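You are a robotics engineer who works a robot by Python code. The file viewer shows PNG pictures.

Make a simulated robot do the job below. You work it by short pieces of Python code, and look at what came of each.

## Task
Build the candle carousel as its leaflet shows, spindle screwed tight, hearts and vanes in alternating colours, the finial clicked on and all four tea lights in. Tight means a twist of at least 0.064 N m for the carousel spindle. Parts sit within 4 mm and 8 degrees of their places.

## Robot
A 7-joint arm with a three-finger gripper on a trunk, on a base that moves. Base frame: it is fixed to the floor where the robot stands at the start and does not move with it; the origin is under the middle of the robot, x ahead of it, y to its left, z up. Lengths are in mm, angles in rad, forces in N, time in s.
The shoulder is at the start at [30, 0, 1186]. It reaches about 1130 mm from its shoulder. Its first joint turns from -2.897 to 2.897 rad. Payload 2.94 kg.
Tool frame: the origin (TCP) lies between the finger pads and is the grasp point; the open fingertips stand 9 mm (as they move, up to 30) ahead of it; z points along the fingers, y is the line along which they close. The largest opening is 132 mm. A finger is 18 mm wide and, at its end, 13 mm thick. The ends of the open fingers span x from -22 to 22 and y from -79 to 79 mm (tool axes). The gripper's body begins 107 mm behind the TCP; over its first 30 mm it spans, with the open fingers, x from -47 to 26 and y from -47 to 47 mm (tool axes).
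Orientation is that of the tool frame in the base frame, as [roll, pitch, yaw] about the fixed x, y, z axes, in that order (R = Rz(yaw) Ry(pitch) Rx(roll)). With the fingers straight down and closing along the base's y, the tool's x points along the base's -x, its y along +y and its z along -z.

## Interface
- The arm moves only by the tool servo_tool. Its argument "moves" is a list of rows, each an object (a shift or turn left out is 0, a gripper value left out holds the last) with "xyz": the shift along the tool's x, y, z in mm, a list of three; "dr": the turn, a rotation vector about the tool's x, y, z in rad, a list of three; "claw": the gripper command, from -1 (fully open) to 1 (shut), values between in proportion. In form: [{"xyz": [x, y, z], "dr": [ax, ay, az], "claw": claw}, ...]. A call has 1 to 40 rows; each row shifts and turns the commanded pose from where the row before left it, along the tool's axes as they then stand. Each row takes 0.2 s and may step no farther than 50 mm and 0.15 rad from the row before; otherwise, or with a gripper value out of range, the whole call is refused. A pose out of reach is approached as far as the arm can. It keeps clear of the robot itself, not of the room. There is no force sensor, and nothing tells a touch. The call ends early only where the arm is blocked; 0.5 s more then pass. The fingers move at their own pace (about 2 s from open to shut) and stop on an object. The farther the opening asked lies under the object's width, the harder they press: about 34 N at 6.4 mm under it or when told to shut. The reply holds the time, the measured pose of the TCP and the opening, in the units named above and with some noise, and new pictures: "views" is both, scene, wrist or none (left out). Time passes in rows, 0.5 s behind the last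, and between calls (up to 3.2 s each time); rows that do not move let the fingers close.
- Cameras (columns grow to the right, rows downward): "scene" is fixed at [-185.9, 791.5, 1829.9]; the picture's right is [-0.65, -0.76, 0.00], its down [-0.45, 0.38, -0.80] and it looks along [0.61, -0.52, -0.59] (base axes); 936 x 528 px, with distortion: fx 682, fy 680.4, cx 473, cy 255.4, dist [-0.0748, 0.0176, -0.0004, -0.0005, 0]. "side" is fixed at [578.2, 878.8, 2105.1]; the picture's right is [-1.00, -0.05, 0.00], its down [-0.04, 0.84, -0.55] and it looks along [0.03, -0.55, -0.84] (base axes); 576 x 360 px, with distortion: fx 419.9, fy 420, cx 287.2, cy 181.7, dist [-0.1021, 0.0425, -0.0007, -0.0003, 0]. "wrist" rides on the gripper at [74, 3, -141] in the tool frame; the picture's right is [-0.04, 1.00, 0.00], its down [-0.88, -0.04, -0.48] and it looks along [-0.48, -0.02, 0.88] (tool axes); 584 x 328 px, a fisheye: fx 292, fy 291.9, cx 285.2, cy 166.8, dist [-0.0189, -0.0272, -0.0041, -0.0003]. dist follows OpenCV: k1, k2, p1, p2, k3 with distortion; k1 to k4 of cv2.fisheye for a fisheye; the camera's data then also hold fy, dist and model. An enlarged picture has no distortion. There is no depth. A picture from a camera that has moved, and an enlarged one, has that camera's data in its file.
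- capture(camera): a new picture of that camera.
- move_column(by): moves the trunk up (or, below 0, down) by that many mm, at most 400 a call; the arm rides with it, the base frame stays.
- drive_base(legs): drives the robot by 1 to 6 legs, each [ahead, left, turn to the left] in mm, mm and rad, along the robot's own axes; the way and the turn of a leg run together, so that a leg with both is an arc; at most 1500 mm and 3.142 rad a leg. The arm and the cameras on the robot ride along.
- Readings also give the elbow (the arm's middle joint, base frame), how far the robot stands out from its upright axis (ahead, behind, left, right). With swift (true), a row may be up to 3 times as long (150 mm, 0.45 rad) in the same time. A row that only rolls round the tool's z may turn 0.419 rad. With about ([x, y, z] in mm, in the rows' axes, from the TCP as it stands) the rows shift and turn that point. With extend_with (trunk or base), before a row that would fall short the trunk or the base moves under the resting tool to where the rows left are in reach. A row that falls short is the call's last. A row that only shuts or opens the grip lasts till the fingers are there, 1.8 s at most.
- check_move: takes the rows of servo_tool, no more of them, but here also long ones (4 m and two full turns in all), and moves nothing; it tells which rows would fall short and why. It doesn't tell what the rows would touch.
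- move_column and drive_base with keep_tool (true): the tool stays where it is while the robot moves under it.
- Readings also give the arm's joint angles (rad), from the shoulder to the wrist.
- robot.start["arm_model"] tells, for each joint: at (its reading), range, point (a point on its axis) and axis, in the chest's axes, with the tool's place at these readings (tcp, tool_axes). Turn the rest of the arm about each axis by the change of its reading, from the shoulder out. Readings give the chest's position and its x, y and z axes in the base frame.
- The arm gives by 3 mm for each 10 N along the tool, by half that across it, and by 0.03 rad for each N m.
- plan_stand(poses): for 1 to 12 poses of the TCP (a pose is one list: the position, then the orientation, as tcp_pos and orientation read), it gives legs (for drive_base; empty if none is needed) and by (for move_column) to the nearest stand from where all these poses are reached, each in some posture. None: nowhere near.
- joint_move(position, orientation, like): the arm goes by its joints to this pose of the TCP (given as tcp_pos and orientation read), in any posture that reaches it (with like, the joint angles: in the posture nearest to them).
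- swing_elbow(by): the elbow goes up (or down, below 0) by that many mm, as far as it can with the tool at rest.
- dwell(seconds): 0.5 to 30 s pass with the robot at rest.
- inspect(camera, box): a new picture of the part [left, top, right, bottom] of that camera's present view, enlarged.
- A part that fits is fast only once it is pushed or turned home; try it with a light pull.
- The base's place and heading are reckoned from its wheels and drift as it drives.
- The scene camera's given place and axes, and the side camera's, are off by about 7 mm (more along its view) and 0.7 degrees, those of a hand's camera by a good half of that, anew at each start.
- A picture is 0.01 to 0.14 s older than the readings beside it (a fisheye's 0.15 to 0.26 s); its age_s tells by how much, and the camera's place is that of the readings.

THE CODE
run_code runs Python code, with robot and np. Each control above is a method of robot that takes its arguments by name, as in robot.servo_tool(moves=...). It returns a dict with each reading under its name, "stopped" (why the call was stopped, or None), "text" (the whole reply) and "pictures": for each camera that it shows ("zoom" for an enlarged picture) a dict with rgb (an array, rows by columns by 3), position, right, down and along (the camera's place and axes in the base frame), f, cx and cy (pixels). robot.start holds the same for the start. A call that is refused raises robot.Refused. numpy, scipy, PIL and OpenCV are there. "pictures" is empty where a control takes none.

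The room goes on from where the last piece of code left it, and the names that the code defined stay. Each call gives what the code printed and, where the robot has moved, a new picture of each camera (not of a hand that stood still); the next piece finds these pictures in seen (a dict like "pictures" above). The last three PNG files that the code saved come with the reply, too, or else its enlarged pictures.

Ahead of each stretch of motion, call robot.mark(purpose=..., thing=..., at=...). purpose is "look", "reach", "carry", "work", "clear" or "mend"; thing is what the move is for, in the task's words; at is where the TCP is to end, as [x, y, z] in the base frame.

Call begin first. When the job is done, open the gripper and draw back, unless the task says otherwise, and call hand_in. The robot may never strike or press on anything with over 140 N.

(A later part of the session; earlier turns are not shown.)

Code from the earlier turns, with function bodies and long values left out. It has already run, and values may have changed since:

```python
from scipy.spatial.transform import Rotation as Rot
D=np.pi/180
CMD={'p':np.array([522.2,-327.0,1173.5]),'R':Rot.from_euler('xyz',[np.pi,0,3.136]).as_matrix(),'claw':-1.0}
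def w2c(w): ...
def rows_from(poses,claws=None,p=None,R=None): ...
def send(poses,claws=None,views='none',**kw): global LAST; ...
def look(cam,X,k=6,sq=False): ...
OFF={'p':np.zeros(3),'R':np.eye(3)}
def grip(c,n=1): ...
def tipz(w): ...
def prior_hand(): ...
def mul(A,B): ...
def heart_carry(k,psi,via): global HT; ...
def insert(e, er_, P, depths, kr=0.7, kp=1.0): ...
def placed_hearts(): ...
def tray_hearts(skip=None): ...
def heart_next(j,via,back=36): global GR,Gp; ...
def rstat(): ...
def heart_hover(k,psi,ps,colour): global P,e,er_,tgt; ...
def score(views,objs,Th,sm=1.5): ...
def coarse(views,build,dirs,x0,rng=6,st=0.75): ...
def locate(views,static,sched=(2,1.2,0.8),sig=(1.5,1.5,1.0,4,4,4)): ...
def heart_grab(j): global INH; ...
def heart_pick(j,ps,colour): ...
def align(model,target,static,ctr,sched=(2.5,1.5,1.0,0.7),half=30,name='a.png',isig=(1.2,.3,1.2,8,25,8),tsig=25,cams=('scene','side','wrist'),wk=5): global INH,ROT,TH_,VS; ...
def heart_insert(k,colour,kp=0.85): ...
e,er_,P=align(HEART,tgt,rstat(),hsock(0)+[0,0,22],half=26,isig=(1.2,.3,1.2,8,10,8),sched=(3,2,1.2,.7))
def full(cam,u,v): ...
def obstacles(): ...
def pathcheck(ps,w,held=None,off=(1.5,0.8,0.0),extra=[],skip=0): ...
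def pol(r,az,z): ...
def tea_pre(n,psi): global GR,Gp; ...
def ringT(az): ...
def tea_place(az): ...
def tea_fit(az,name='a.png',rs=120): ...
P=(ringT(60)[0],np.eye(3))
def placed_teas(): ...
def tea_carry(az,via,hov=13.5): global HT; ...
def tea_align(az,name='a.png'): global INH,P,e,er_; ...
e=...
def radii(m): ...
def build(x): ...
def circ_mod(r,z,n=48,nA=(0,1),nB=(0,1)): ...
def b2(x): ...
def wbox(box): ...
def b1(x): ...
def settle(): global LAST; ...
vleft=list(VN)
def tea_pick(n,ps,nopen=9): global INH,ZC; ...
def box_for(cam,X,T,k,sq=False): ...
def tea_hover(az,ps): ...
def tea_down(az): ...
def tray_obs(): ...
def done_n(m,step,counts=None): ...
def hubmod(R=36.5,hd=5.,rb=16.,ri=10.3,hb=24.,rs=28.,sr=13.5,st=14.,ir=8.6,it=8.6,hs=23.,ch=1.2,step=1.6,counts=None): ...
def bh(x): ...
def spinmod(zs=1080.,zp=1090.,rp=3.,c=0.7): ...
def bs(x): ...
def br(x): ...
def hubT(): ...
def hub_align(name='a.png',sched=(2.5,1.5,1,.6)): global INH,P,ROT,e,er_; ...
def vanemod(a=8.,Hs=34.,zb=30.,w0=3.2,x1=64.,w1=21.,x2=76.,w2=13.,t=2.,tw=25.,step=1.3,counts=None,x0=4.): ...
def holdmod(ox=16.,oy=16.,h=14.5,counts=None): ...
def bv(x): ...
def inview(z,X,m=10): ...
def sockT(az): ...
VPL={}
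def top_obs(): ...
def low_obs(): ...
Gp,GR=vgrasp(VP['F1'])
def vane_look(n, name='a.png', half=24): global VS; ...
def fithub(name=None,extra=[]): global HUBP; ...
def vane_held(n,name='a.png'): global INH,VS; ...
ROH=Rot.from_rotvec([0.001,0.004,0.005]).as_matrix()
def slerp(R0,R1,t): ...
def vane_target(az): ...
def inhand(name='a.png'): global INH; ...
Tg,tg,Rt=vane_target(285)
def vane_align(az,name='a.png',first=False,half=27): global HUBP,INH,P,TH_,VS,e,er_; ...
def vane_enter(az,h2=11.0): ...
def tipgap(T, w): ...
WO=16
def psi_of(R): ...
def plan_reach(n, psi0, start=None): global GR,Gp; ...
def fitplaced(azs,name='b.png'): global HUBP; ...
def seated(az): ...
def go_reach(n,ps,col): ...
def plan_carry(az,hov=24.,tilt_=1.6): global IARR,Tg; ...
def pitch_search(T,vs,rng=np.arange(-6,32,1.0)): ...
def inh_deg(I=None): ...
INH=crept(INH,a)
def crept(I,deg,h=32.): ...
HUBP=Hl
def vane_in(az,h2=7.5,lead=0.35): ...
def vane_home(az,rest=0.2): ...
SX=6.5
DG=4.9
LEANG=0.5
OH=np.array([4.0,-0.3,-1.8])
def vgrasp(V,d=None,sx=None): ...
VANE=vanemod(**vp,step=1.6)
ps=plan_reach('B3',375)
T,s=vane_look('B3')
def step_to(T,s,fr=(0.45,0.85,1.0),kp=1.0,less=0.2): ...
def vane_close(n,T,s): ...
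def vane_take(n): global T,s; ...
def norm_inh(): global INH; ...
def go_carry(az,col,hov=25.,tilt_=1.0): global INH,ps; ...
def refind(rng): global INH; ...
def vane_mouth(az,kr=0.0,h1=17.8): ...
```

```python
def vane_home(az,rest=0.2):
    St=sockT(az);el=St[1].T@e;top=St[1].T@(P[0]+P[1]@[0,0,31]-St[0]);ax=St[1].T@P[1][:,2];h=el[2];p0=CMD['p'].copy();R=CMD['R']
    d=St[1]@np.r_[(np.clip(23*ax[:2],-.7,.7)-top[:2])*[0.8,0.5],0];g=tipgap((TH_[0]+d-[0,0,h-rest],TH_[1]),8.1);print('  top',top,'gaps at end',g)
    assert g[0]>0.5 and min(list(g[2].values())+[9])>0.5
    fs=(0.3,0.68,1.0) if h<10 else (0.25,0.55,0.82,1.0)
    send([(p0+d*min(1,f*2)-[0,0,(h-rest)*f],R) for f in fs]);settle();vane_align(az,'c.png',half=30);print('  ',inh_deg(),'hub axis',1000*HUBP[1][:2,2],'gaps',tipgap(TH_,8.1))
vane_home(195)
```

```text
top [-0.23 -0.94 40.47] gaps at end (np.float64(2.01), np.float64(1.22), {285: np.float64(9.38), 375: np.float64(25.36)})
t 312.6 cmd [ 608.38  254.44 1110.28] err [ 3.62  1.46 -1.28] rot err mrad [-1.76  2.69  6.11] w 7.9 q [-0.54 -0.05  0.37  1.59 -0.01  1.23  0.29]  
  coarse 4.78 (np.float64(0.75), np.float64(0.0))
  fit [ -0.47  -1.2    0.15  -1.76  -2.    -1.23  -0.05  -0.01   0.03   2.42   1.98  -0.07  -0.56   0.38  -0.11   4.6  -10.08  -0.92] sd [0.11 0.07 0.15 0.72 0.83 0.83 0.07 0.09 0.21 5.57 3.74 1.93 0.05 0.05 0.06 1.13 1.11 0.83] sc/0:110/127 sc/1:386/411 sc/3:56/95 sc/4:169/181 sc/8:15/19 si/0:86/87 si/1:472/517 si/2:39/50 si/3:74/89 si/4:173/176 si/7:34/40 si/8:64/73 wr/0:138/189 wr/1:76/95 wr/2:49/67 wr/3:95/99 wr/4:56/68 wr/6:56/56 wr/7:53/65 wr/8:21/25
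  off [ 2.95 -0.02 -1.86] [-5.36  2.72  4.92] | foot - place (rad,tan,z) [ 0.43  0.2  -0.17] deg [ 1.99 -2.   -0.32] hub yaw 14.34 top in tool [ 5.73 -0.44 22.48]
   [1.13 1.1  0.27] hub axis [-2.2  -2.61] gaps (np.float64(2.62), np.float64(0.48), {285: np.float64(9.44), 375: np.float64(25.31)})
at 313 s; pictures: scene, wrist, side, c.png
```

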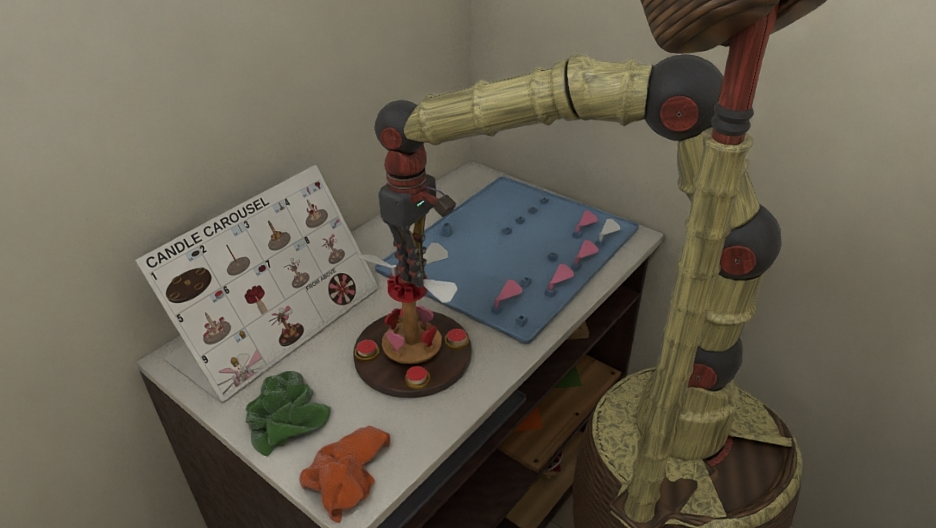

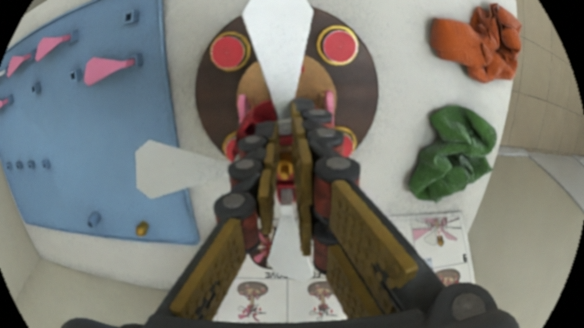

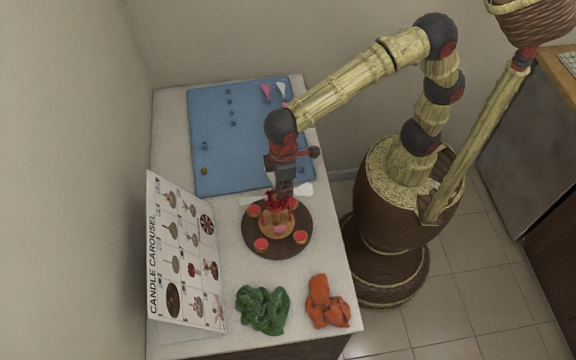

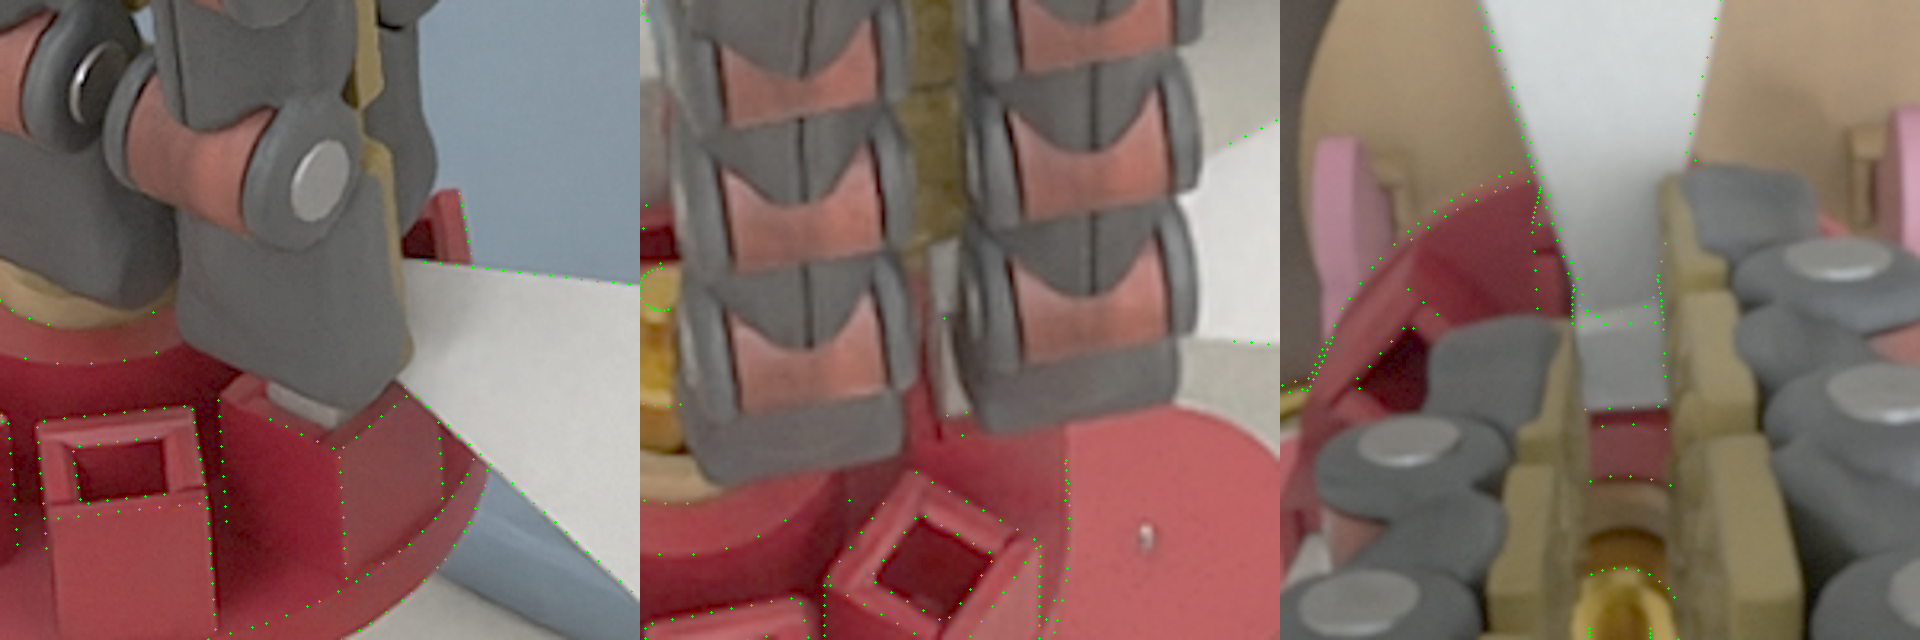

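```python
def seated(az):
    St=sockT(az);VPL[az]=mul(St,(np.array([-0.5,-0.1,-0.3]),Rot.from_rotvec([0,2.7*D,0]).as_matrix()))
def next_vane(az_done,n,col_done,col):
    global ps,T,s
    seated(az_done);ps=plan_reach(n,az_done);assert pathcheck(ps,WO,extra=low_obs()+top_obs(),off=(3.5,0,-1.5))>1.0
    r=robot.check_move(moves=rows_from(ps[:40],None));assert 'every row' in r['text'],r['text']
    robot.mark(purpose='clear',thing=col_done+' vane',at=list(CMD['p']+[0,0,30]));grip(w2c(WO))
    robot.mark(purpose='reach',thing=col+' vane',at=list(Gp));send(ps);settle()
    fitplaced([az_done]);T,s=vane_look(n)
OV=np.array([3.0,0.8,-0.8])
next_vane(195,'F4','white','white')
```

```text
clearance {'rotor': (15.0, 0), 'spindle': (5.2, 0), 'hub': (16.3, 0), 'spin2': (6.6, 0), 'v285': (8.6, 0), 'v375': (23.7, 0), 'v195': (2.7, 0), 'vaneF3': (13.2, 19), 'vaneF4': (3.8, 19), 'vaneB4': (26.6, 19)} rows 20
t 313.9 cmd [ 608.38  254.44 1110.28] err [ 4.02  1.46 -2.28] rot err mrad [-4.67  6.08  6.14] w 15.9 q [-0.54 -0.04  0.37  1.59 -0.01  1.23  0.29]  
t 319.1 cmd [ 633.47 -297.11  952.02] err [6.03 1.31 0.28] rot err mrad [ 0.12  3.59 -0.07] w 15.9 q [ 0.59  0.15  0.49  1.56  0.05  0.99 -2.43]  
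  hub [ 633.69  258.08 1046.42] yaw 13.71 axis [2.36 0.12]
  vane 195 [-0.29  0.04 -0.73] deg [ 1.24  1.85 -0.62]
  coarse 3.8 (np.float64(-0.75), np.float64(-0.75))
  fit [-0.59 -0.95  0.5   1.68  1.22  1.36] sd [0.11 0.11 0.15 2.11 2.28 0.57] wr/1:84/99 wr/2:146/199 wr/4:107/132 wr/7:23/32 wr/8:26/31 wr/12:43/58
  off [ 5.89 -0.32  0.72] [3.62 4.04 7.7 ] | stem top in tool [ 4.97  2.38 33.73] tip 28.0
at 320 s; pictures: scene, wrist, side, b.png, a.png
```

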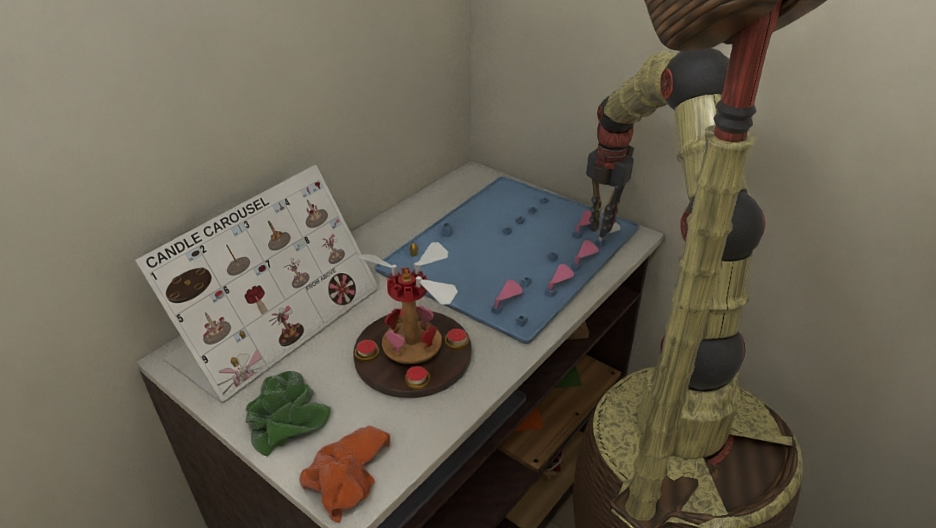

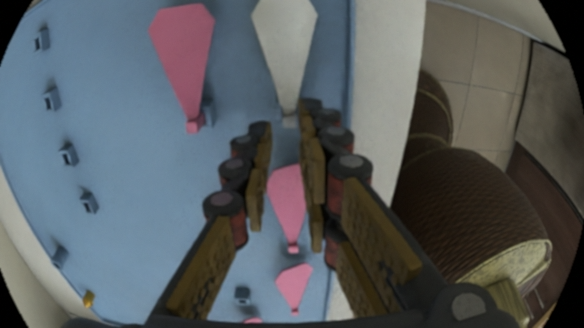

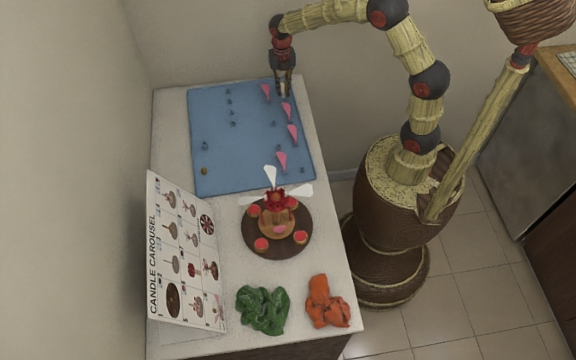

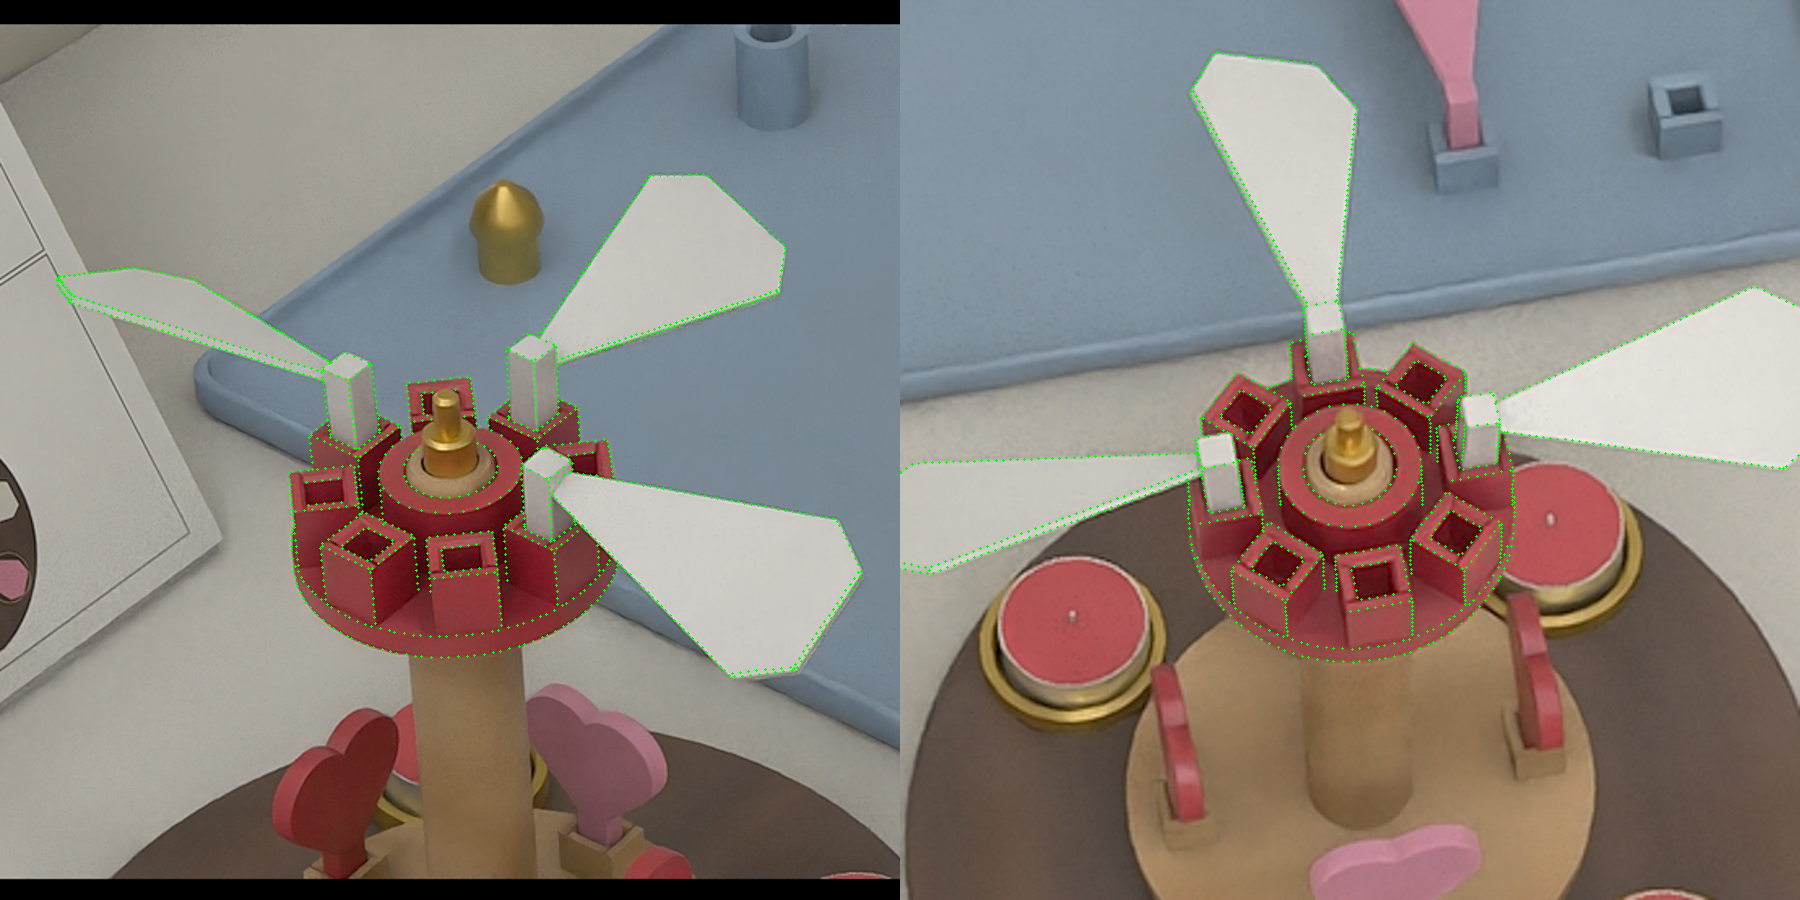

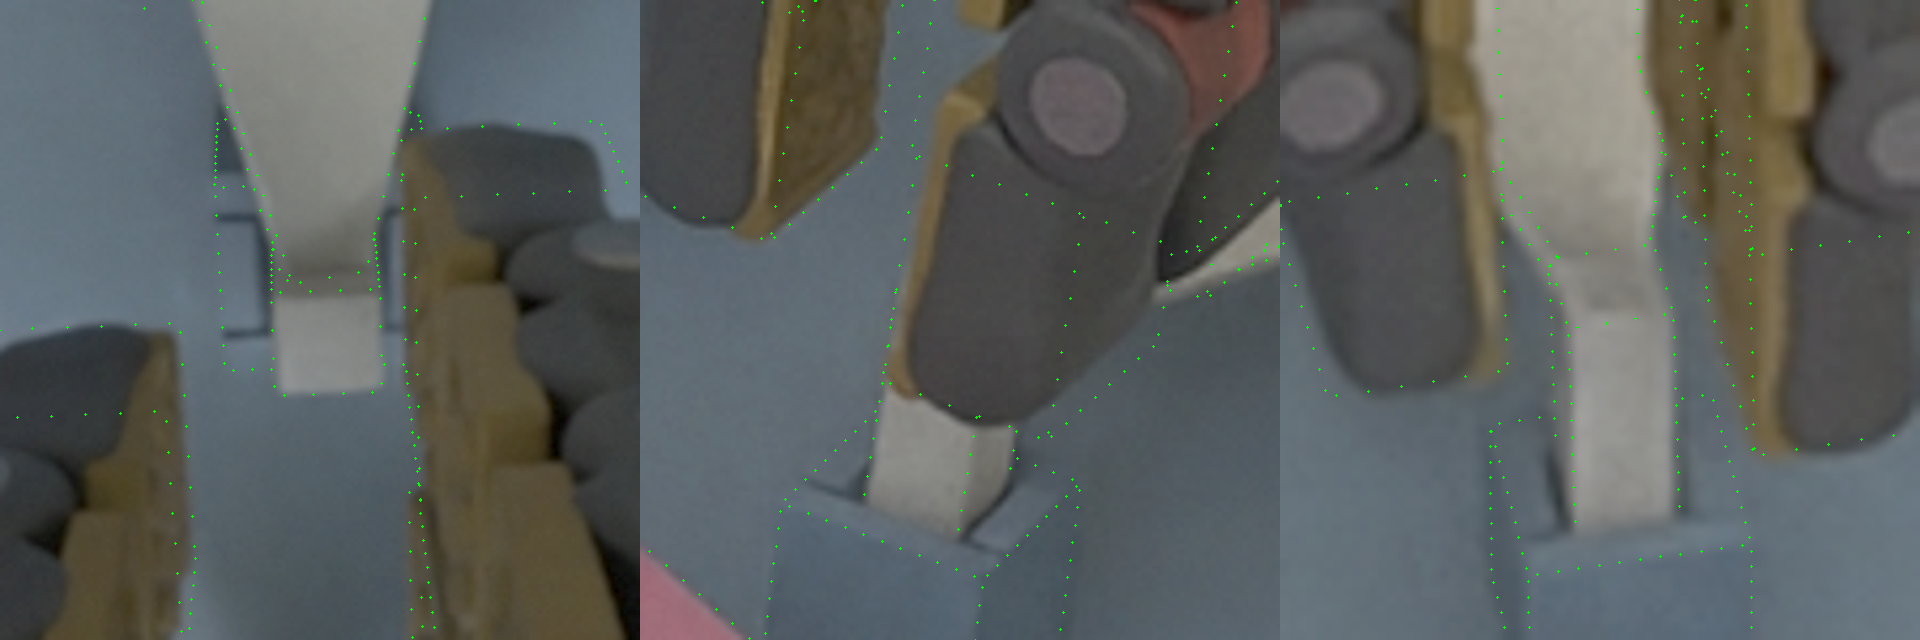

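```python
vane_take('F4')
```

```text
t 320.6 cmd [ 629.75 -295.6   940.74] err [ 6.15  1.   -0.64] rot err mrad [3.26 3.32 5.87] w 15.9 q [ 0.59  0.15  0.51  1.57  0.05  0.96 -2.44]  
  coarse 3.67 (np.float64(-0.75), np.float64(-0.75))
  fit [-1.02 -0.82  0.16  2.25 -0.38  1.6 ] sd [0.09 0.1  0.14 2.28 2.15 0.63] wr/1:70/71 wr/2:145/196 wr/4:93/125 wr/7:17/23 wr/8:34/45 wr/12:43/60
  off [ 4.5   0.3  -0.28] [4.89 3.01 7.4 ] | stem top in tool [ 7.38 -1.97 21.22] tip 28.0
t 322.2 cmd [ 631.41 -296.06  941.45] err [ 4.79  0.86 -0.85] rot err mrad [3.26 3.32 5.87] w 8.1 q [ 0.59  0.16  0.51  1.57  0.05  0.96 -2.44]  
  fit [ -0.35  -1.47   0.73   2.8    2.13   1.12  -0.45   0.04   0.12   2.28 -16.26  13.45] sd [ 0.12  0.14  0.18  2.43  2.35  0.95  0.11  0.13  0.28  5.26 10.7   2.37] wr/0:135/185 wr/2:30/31 wr/4:101/124 wr/7:7/8 wr/8:7/17 wr/12:41/59 sc/0:31/46 sc/1:53/66 sc/2:148/200 sc/4:108/140 sc/7:78/86 sc/8:40/63 sc/10:4/7 sc/11:78/93 sc/12:76/85 si/0:28/30 si/2:153/199 si/4:138/182 si/7:66/80 si/8:43/55 si/11:32/46 si/12:54/67
  stem top in tool [ 5.56 -0.24 21.45] turn in hand (deg) [ 0.96 -0.11 -0.4 ] w 8.1
at 322 s; pictures: scene, wrist, side, a.png, b.png
```

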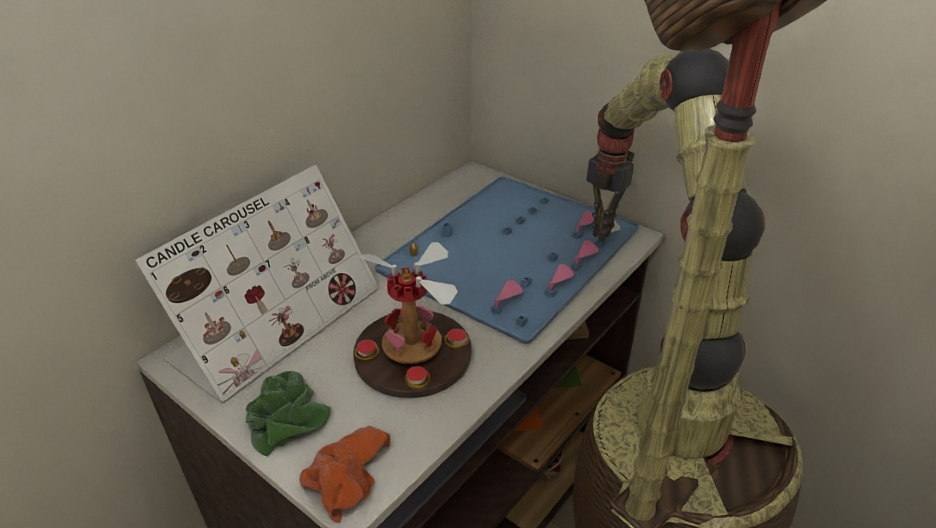

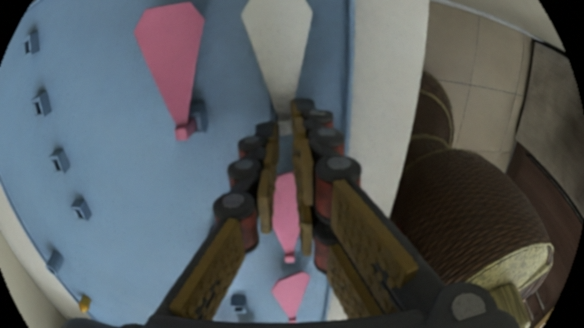

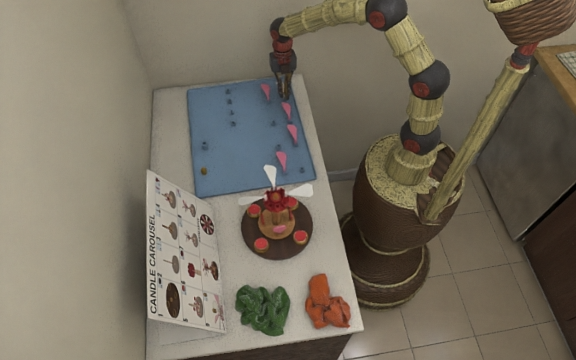

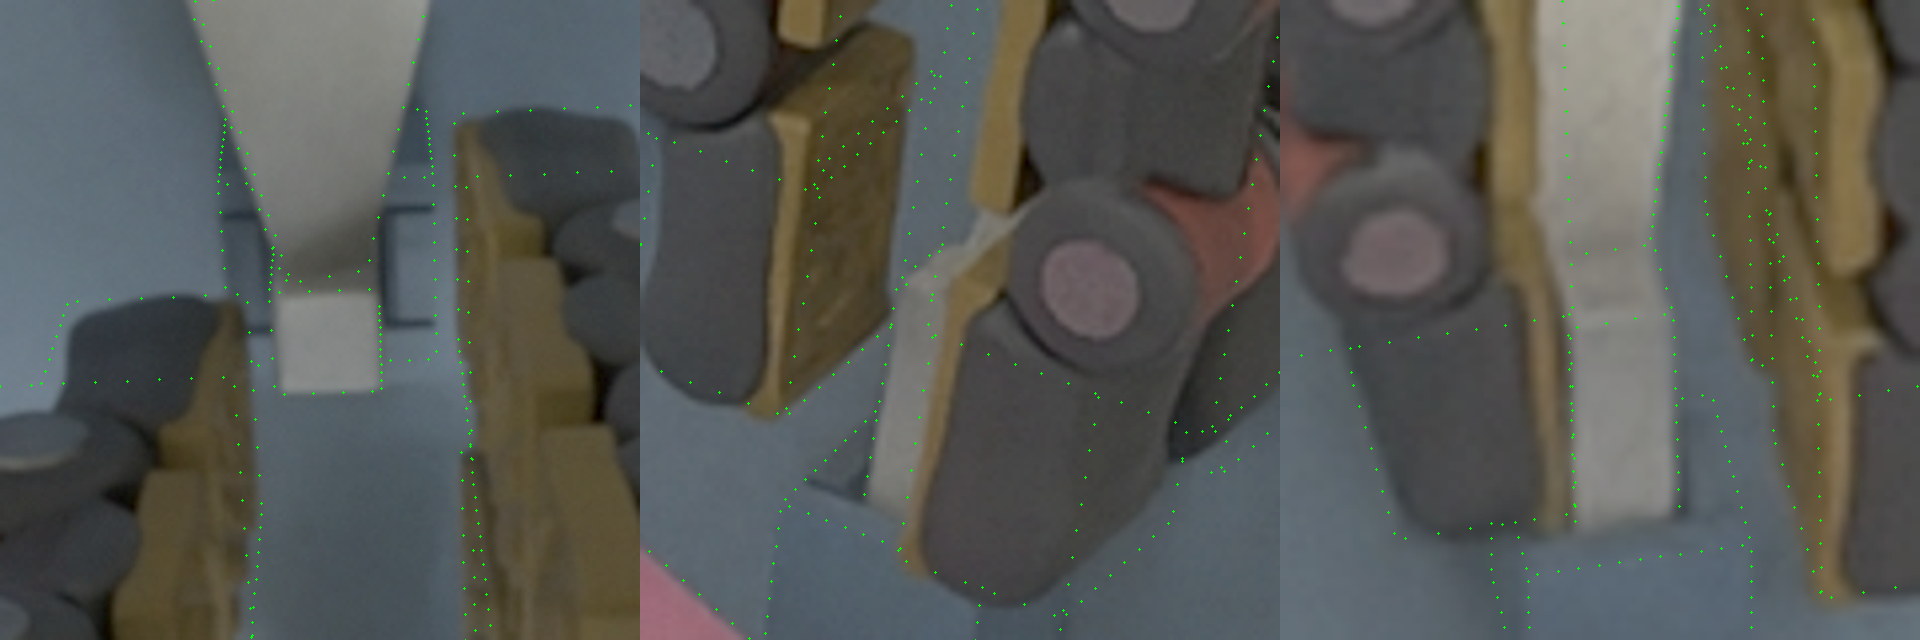

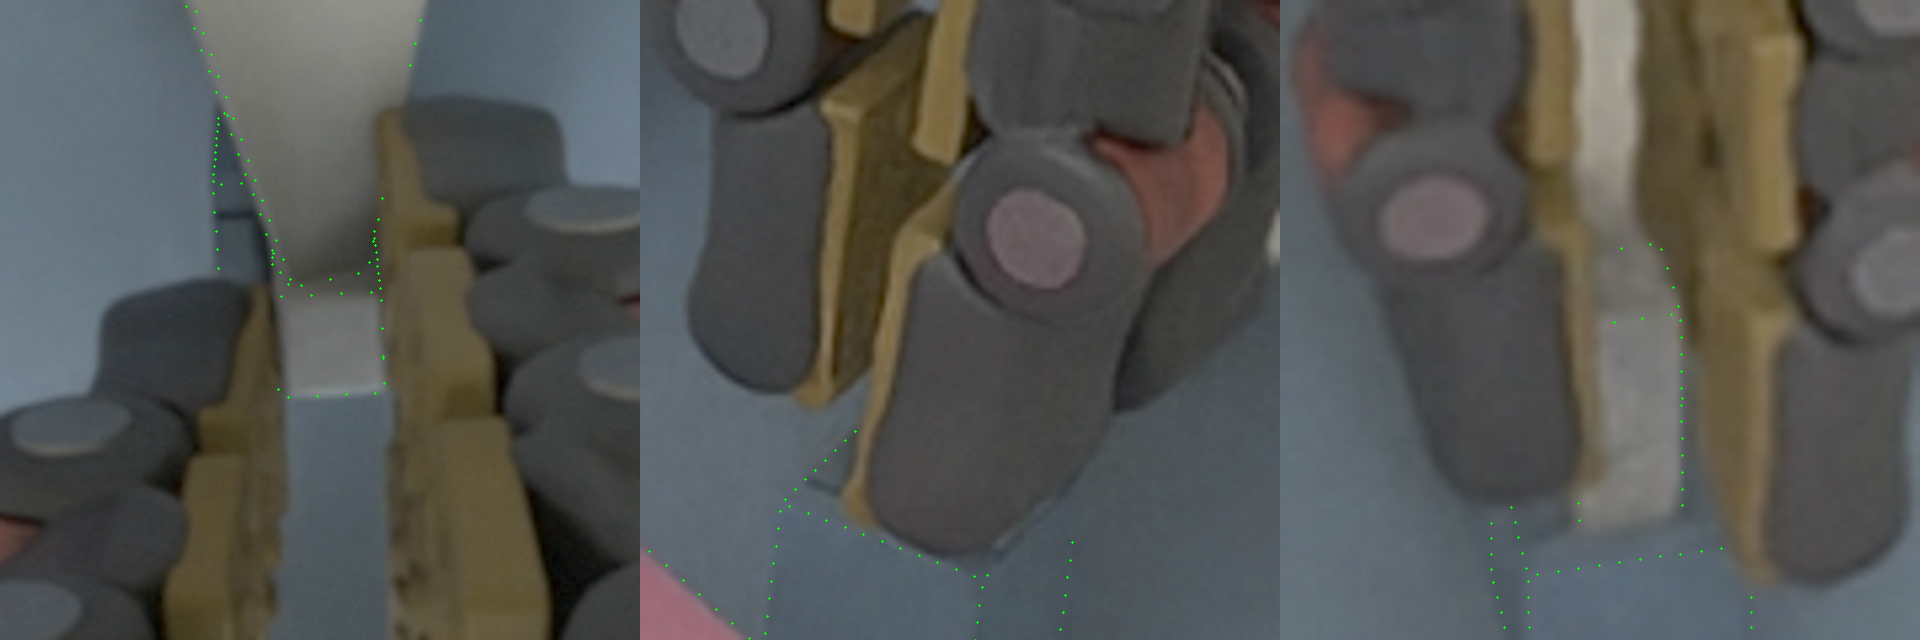

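```python
CREEP=0.05
go_carry(105,'white',tilt_=0.6)
```

```text
clearance {'vaneF3': (18.5, 0), 'vaneB4': (31.8, 0), 'v285': (23.0, 23), 'rotor': (15.2, 27), 'spindle': (14.2, 27), 'hub': (8.7, 27), 'spin2': (14.8, 27), 'v195': (19.9, 27), 'v375': (18.2, 27)} rows 28
t 329.4 cmd [ 624.75  281.34 1134.67] err [ 3.45  1.26 -1.37] rot err mrad [ 1.57 -1.74  8.87] w 8.1 q [-0.56  0.02  0.33  1.5   0.    1.29  1.89]  
  pitch search 0.0 4.54
  coarse 4.58 (np.float64(0.0), np.float64(0.0))
  fit [-0.    0.01 -0.18 -2.78 -1.06  0.35 -0.18 -0.08 -0.15 26.23  9.13 -7.96  0.05 -0.01 -0.1  -0.96 -0.32 -0.14] sd [0.08 0.09 0.14 0.75 0.7  0.67 0.07 0.08 0.17 3.48 2.47 1.55 0.05 0.05 0.06 0.98 0.77 0.65] sc/0:169/240 sc/1:422/460 sc/2:51/56 sc/3:148/203 sc/4:83/85 sc/5:152/183 sc/9:16/19 si/0:137/180 si/1:266/297 si/2:25/30 si/4:195/198 si/5:120/120 si/7:11/12 si/8:35/41 si/9:63/73 wr/0:125/186 wr/1:112/140 wr/2:57/67 wr/3:76/81 wr/4:109/116 wr/5:95/98 wr/6:50/56 wr/7:51/59 wr/8:22/27
  off [ 3.88  0.61 -1.77] [-3.28 -1.74  9.07] | foot - place (rad,tan,z) [ 1.06  0.67 25.29] deg [1.24 0.24 0.7 ] hub yaw 13.71 top in tool [ 5.36 -0.35 21.3 ]
  in hand deg [ 1.1  -0.05 -0.46] planned [-0.4  -0.58  0.  ]
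at 330 s; pictures: scene, wrist, side, a.png
```

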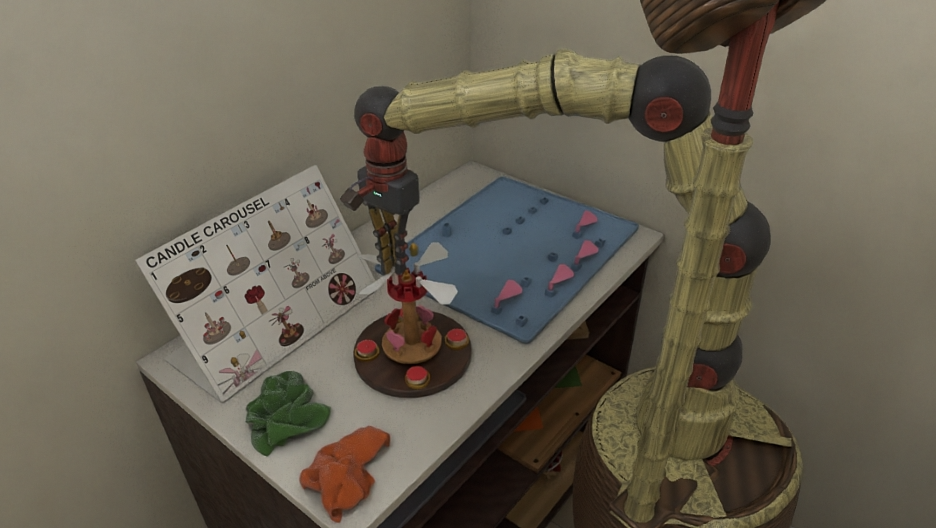

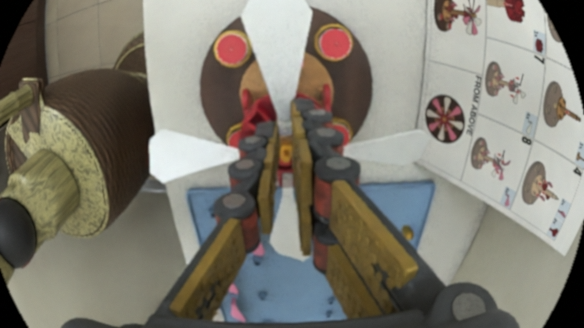

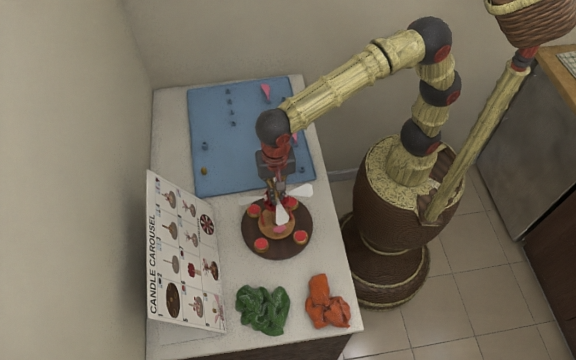

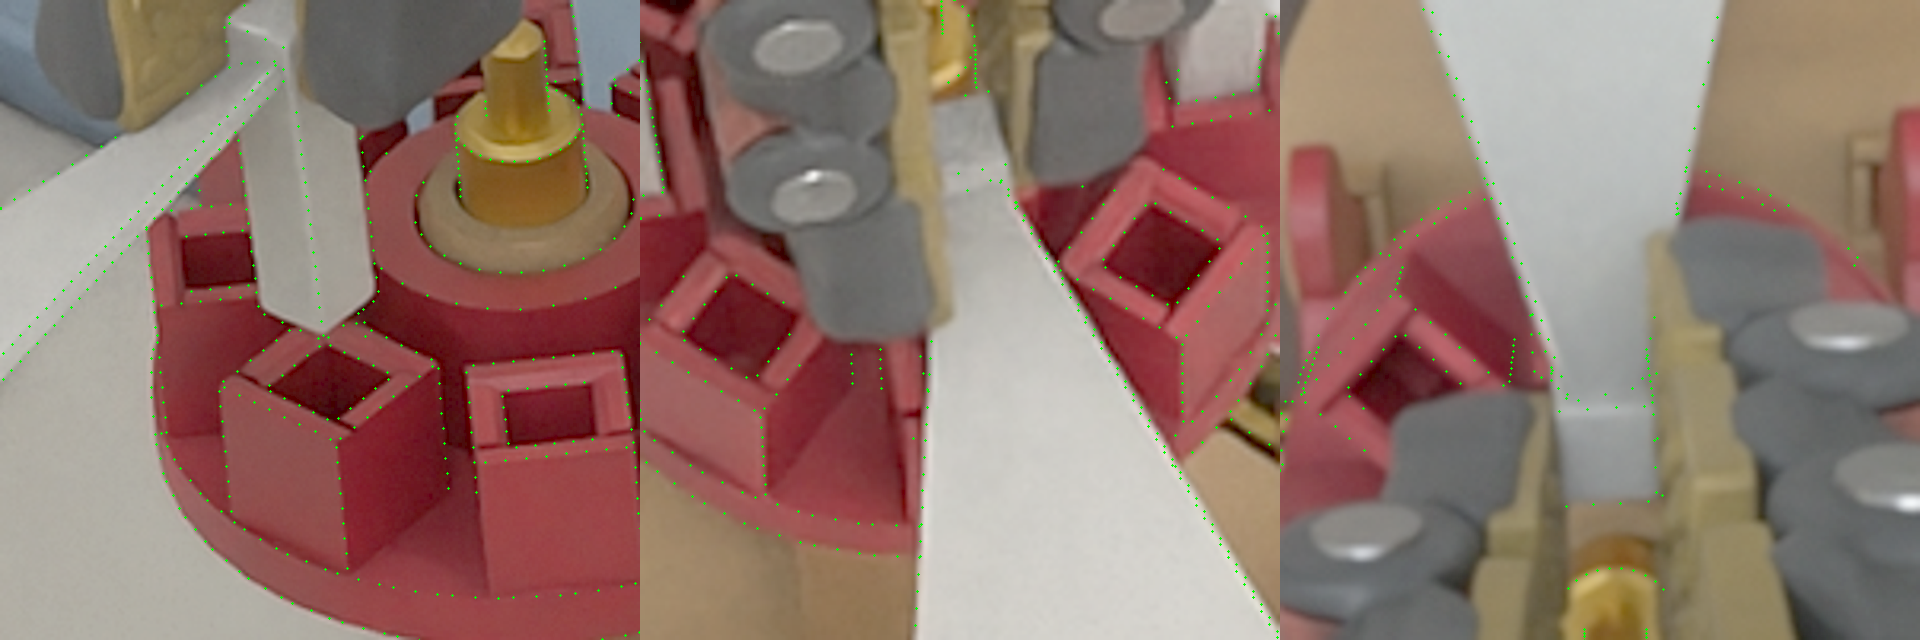

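```python
vane_mouth(105)
assert np.linalg.norm(e[:2])<2
vane_in(105,11.0)
```

```text
t 330.6 cmd [ 625.56  280.49 1127.18] err [ 3.94  1.81 -1.18] rot err mrad [-0.84 -0.27  8.87] w 8.1 q [-0.56  0.02  0.34  1.51  0.    1.28  1.89]  
  coarse 4.6 (np.float64(0.0), np.float64(-0.75))
  fit [-0.17 -1.08 -0.66 -3.07 -0.86 -0.42  0.01  0.02  0.13  6.33  0.23 -0.05 -0.    0.    0.    0.07 -0.24  0.  ] sd [0.07 0.09 0.13 0.74 0.68 0.68 0.07 0.07 0.16 2.93 2.3  1.52 0.05 0.05 0.06 0.99 0.77 0.66] sc/0:204/240 sc/1:399/427 sc/2:29/32 sc/3:147/203 sc/4:82/82 sc/5:153/183 sc/9:16/19 si/0:147/180 si/1:253/278 si/2:10/10 si/4:180/182 si/5:123/125 si/7:10/12 si/8:35/41 si/9:64/73 wr/0:129/186 wr/1:105/130 wr/2:61/68 wr/3:73/80 wr/4:106/107 wr/5:94/98 wr/6:55/56 wr/7:53/63 wr/8:23/28
  off [ 3.69  0.01 -0.81] [-3.65 -1.34  8.48] | foot - place (rad,tan,z) [-0.49  0.59 18.62] deg [1.65 0.24 0.67] hub yaw 13.71 top in tool [ 5.38 -0.32 21.43]
t 332.2 cmd [ 625.88  281.17 1119.56] err [ 2.22  0.83 -1.46] rot err mrad [-0.84 -0.27  8.87] w 8.1 q [-0.56  0.02  0.35  1.52  0.    1.26  1.89]  
  coarse 4.37 (np.float64(0.75), np.float64(-0.75))
  fit [ 1.11 -1.16  0.61 -2.69 -1.68 -0.17  0.05  0.    0.09  3.24  0.45 -0.63  0.03  0.02 -0.17 -1.35 -4.84 12.64] sd [0.07 0.09 0.14 0.74 0.71 0.71 0.07 0.07 0.16 2.99 2.39 1.56 0.05 0.06 0.07 1.08 1.04 0.72] sc/0:196/226 sc/1:345/401 sc/2:17/19 sc/3:132/197 sc/4:34/80 sc/5:119/183 sc/9:16/19 si/0:140/180 si/1:239/260 si/2:3/3 si/4:161/179 si/5:113/113 si/7:10/12 si/8:33/41 si/9:66/73 wr/0:125/186 wr/1:103/117 wr/2:51/67 wr/3:69/80 wr/4:85/101 wr/5:93/98 wr/6:56/56 wr/7:53/64 wr/8:23/28
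  off [ 3.1  -0.35 -0.67] [-3.34 -1.97  9.09] | foot - place (rad,tan,z) [-0.09  0.43 11.3 ] deg [2.05 0.05 0.02] hub yaw 14.43 top in tool [ 5.43 -0.3  21.52]
   [ 1.65 -0.01 -0.5 ] hub axis [-3.06  2.35] gaps (np.float64(1.79), np.float64(11.3), {285: np.float64(26.64), 375: np.float64(8.05), 195: np.float64(9.4)})
at 333 s; pictures: scene, wrist, side, b.png, c.png
```

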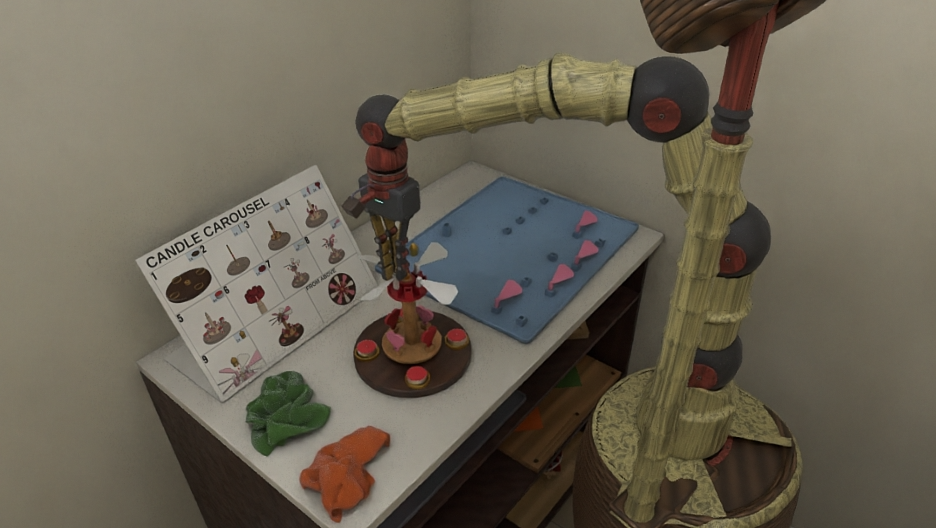

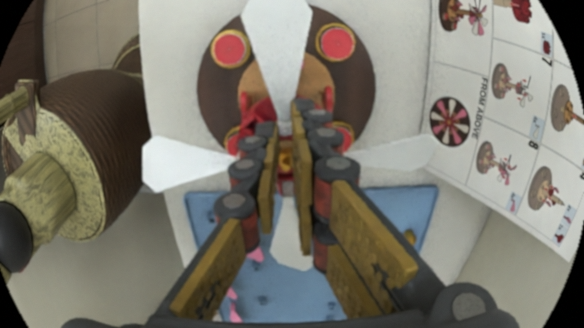

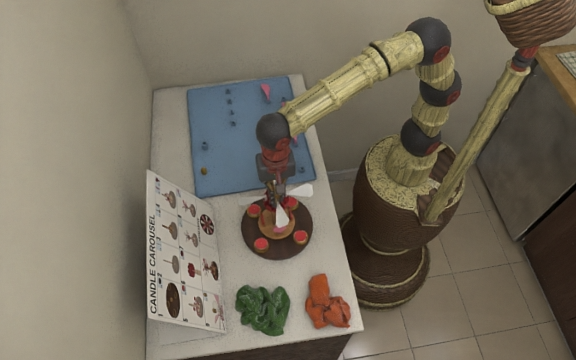

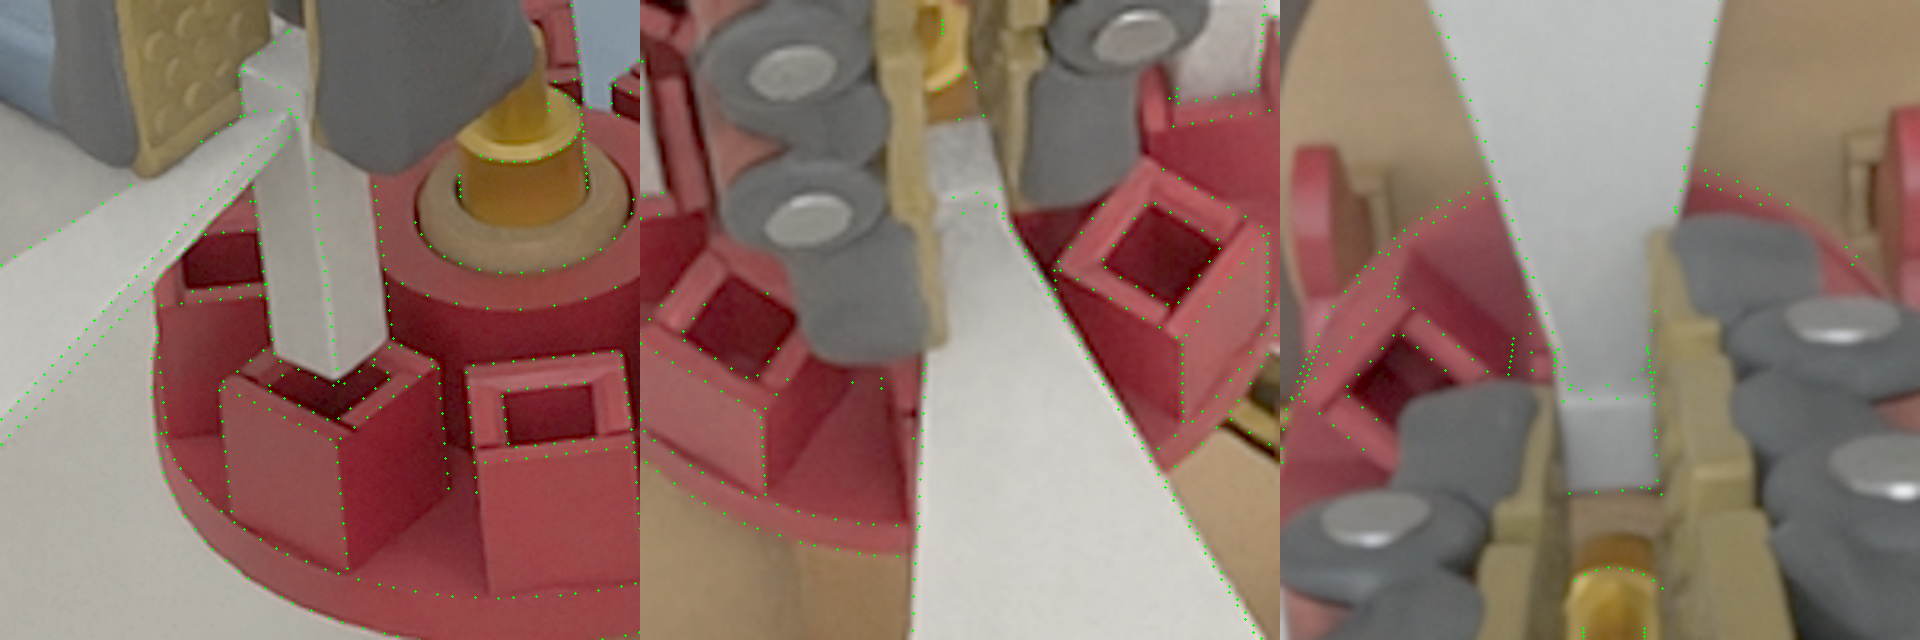

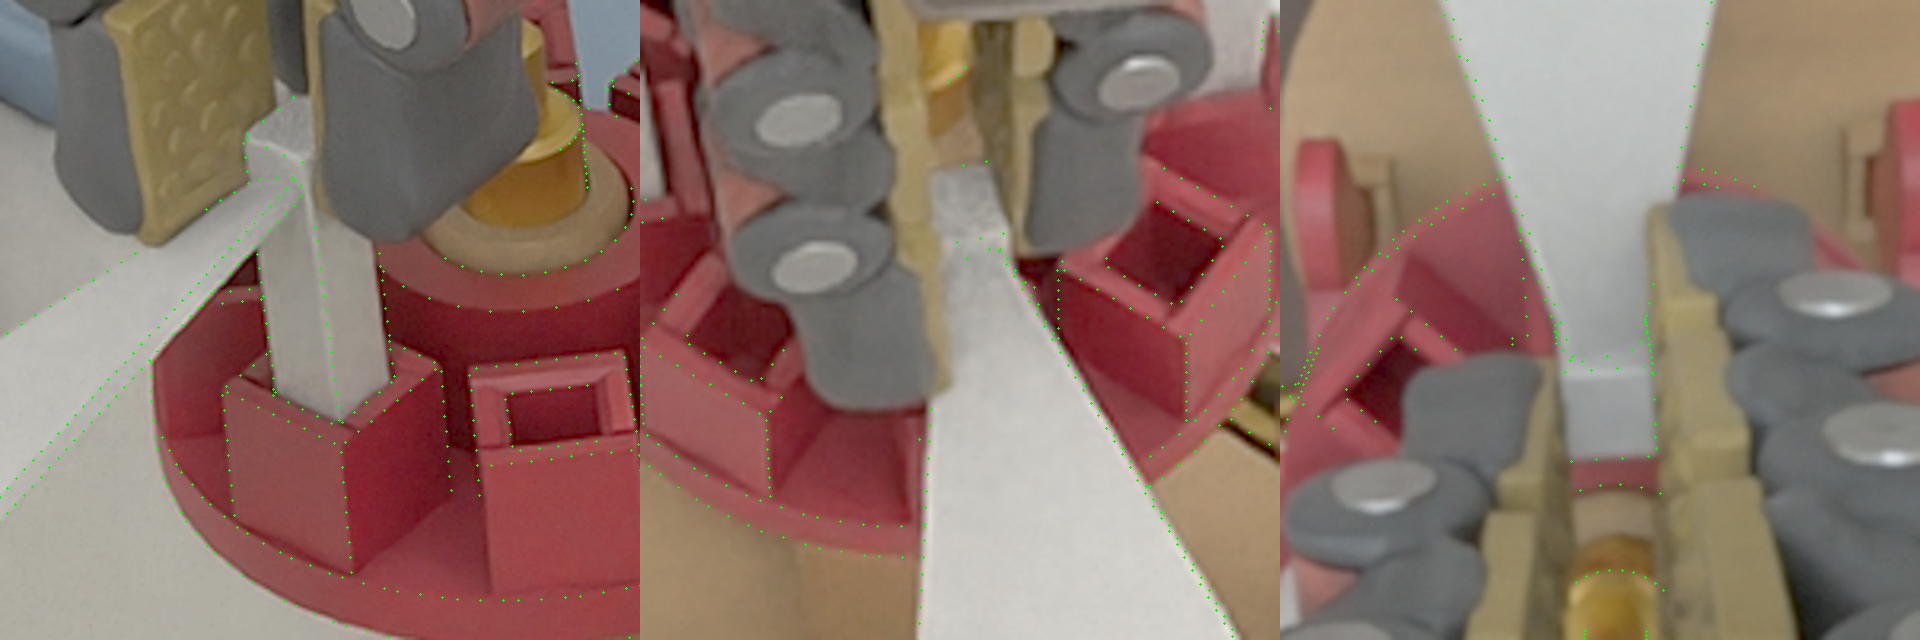

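```python
vane_home(105,0.7)
```

```text
top [-0.06 -0.68 42.28] gaps at end (np.float64(1.81), np.float64(0.74), {285: np.float64(26.22), 375: np.float64(7.58), 195: np.float64(9.5)})
t 333.7 cmd [ 625.87  281.24 1108.96] err [2.63 1.96 0.04] rot err mrad [-0.37 -2.21  8.87] w 8.1 q [-0.56  0.01  0.36  1.53  0.    1.24  1.89]  
  coarse 4.5 (np.float64(0.0), np.float64(0.0))
  fit [ 0.15 -1.02 -0.23 -3.47 -0.49 -0.25 -0.05 -0.04 -0.06 -0.12 -1.42 -0.39 -0.03  0.11  0.02  3.94  5.16  6.4 ] sd [0.07 0.1  0.14 0.79 0.72 0.72 0.07 0.08 0.18 3.07 2.59 1.62 0.05 0.06 0.06 1.13 0.82 0.73] sc/0:178/206 sc/1:338/370 sc/2:6/6 sc/3:122/203 sc/4:73/81 sc/5:151/183 sc/9:17/19 si/0:136/180 si/1:210/234 si/4:170/178 si/5:149/149 si/7:10/12 si/8:35/41 si/9:62/73 wr/0:116/186 wr/1:92/113 wr/2:55/67 wr/3:65/76 wr/4:77/78 wr/5:90/93 wr/6:51/56 wr/7:55/65 wr/8:21/28
  off [ 2.89 -0.15 -0.34] [-4.62 -2.81  8.2 ] | foot - place (rad,tan,z) [0.01 0.44 0.92] deg [ 1.78  0.5  -0.39] hub yaw 14.8 top in tool [ 5.37 -0.34 21.46]
   [ 1.64 -0.09 -0.52] hub axis [ 2.1  -1.59] gaps (np.float64(1.72), np.float64(1.1), {285: np.float64(26.39), 375: np.float64(7.81), 195: np.float64(9.98)})
at 334 s; pictures: scene, wrist, side, c.png
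```

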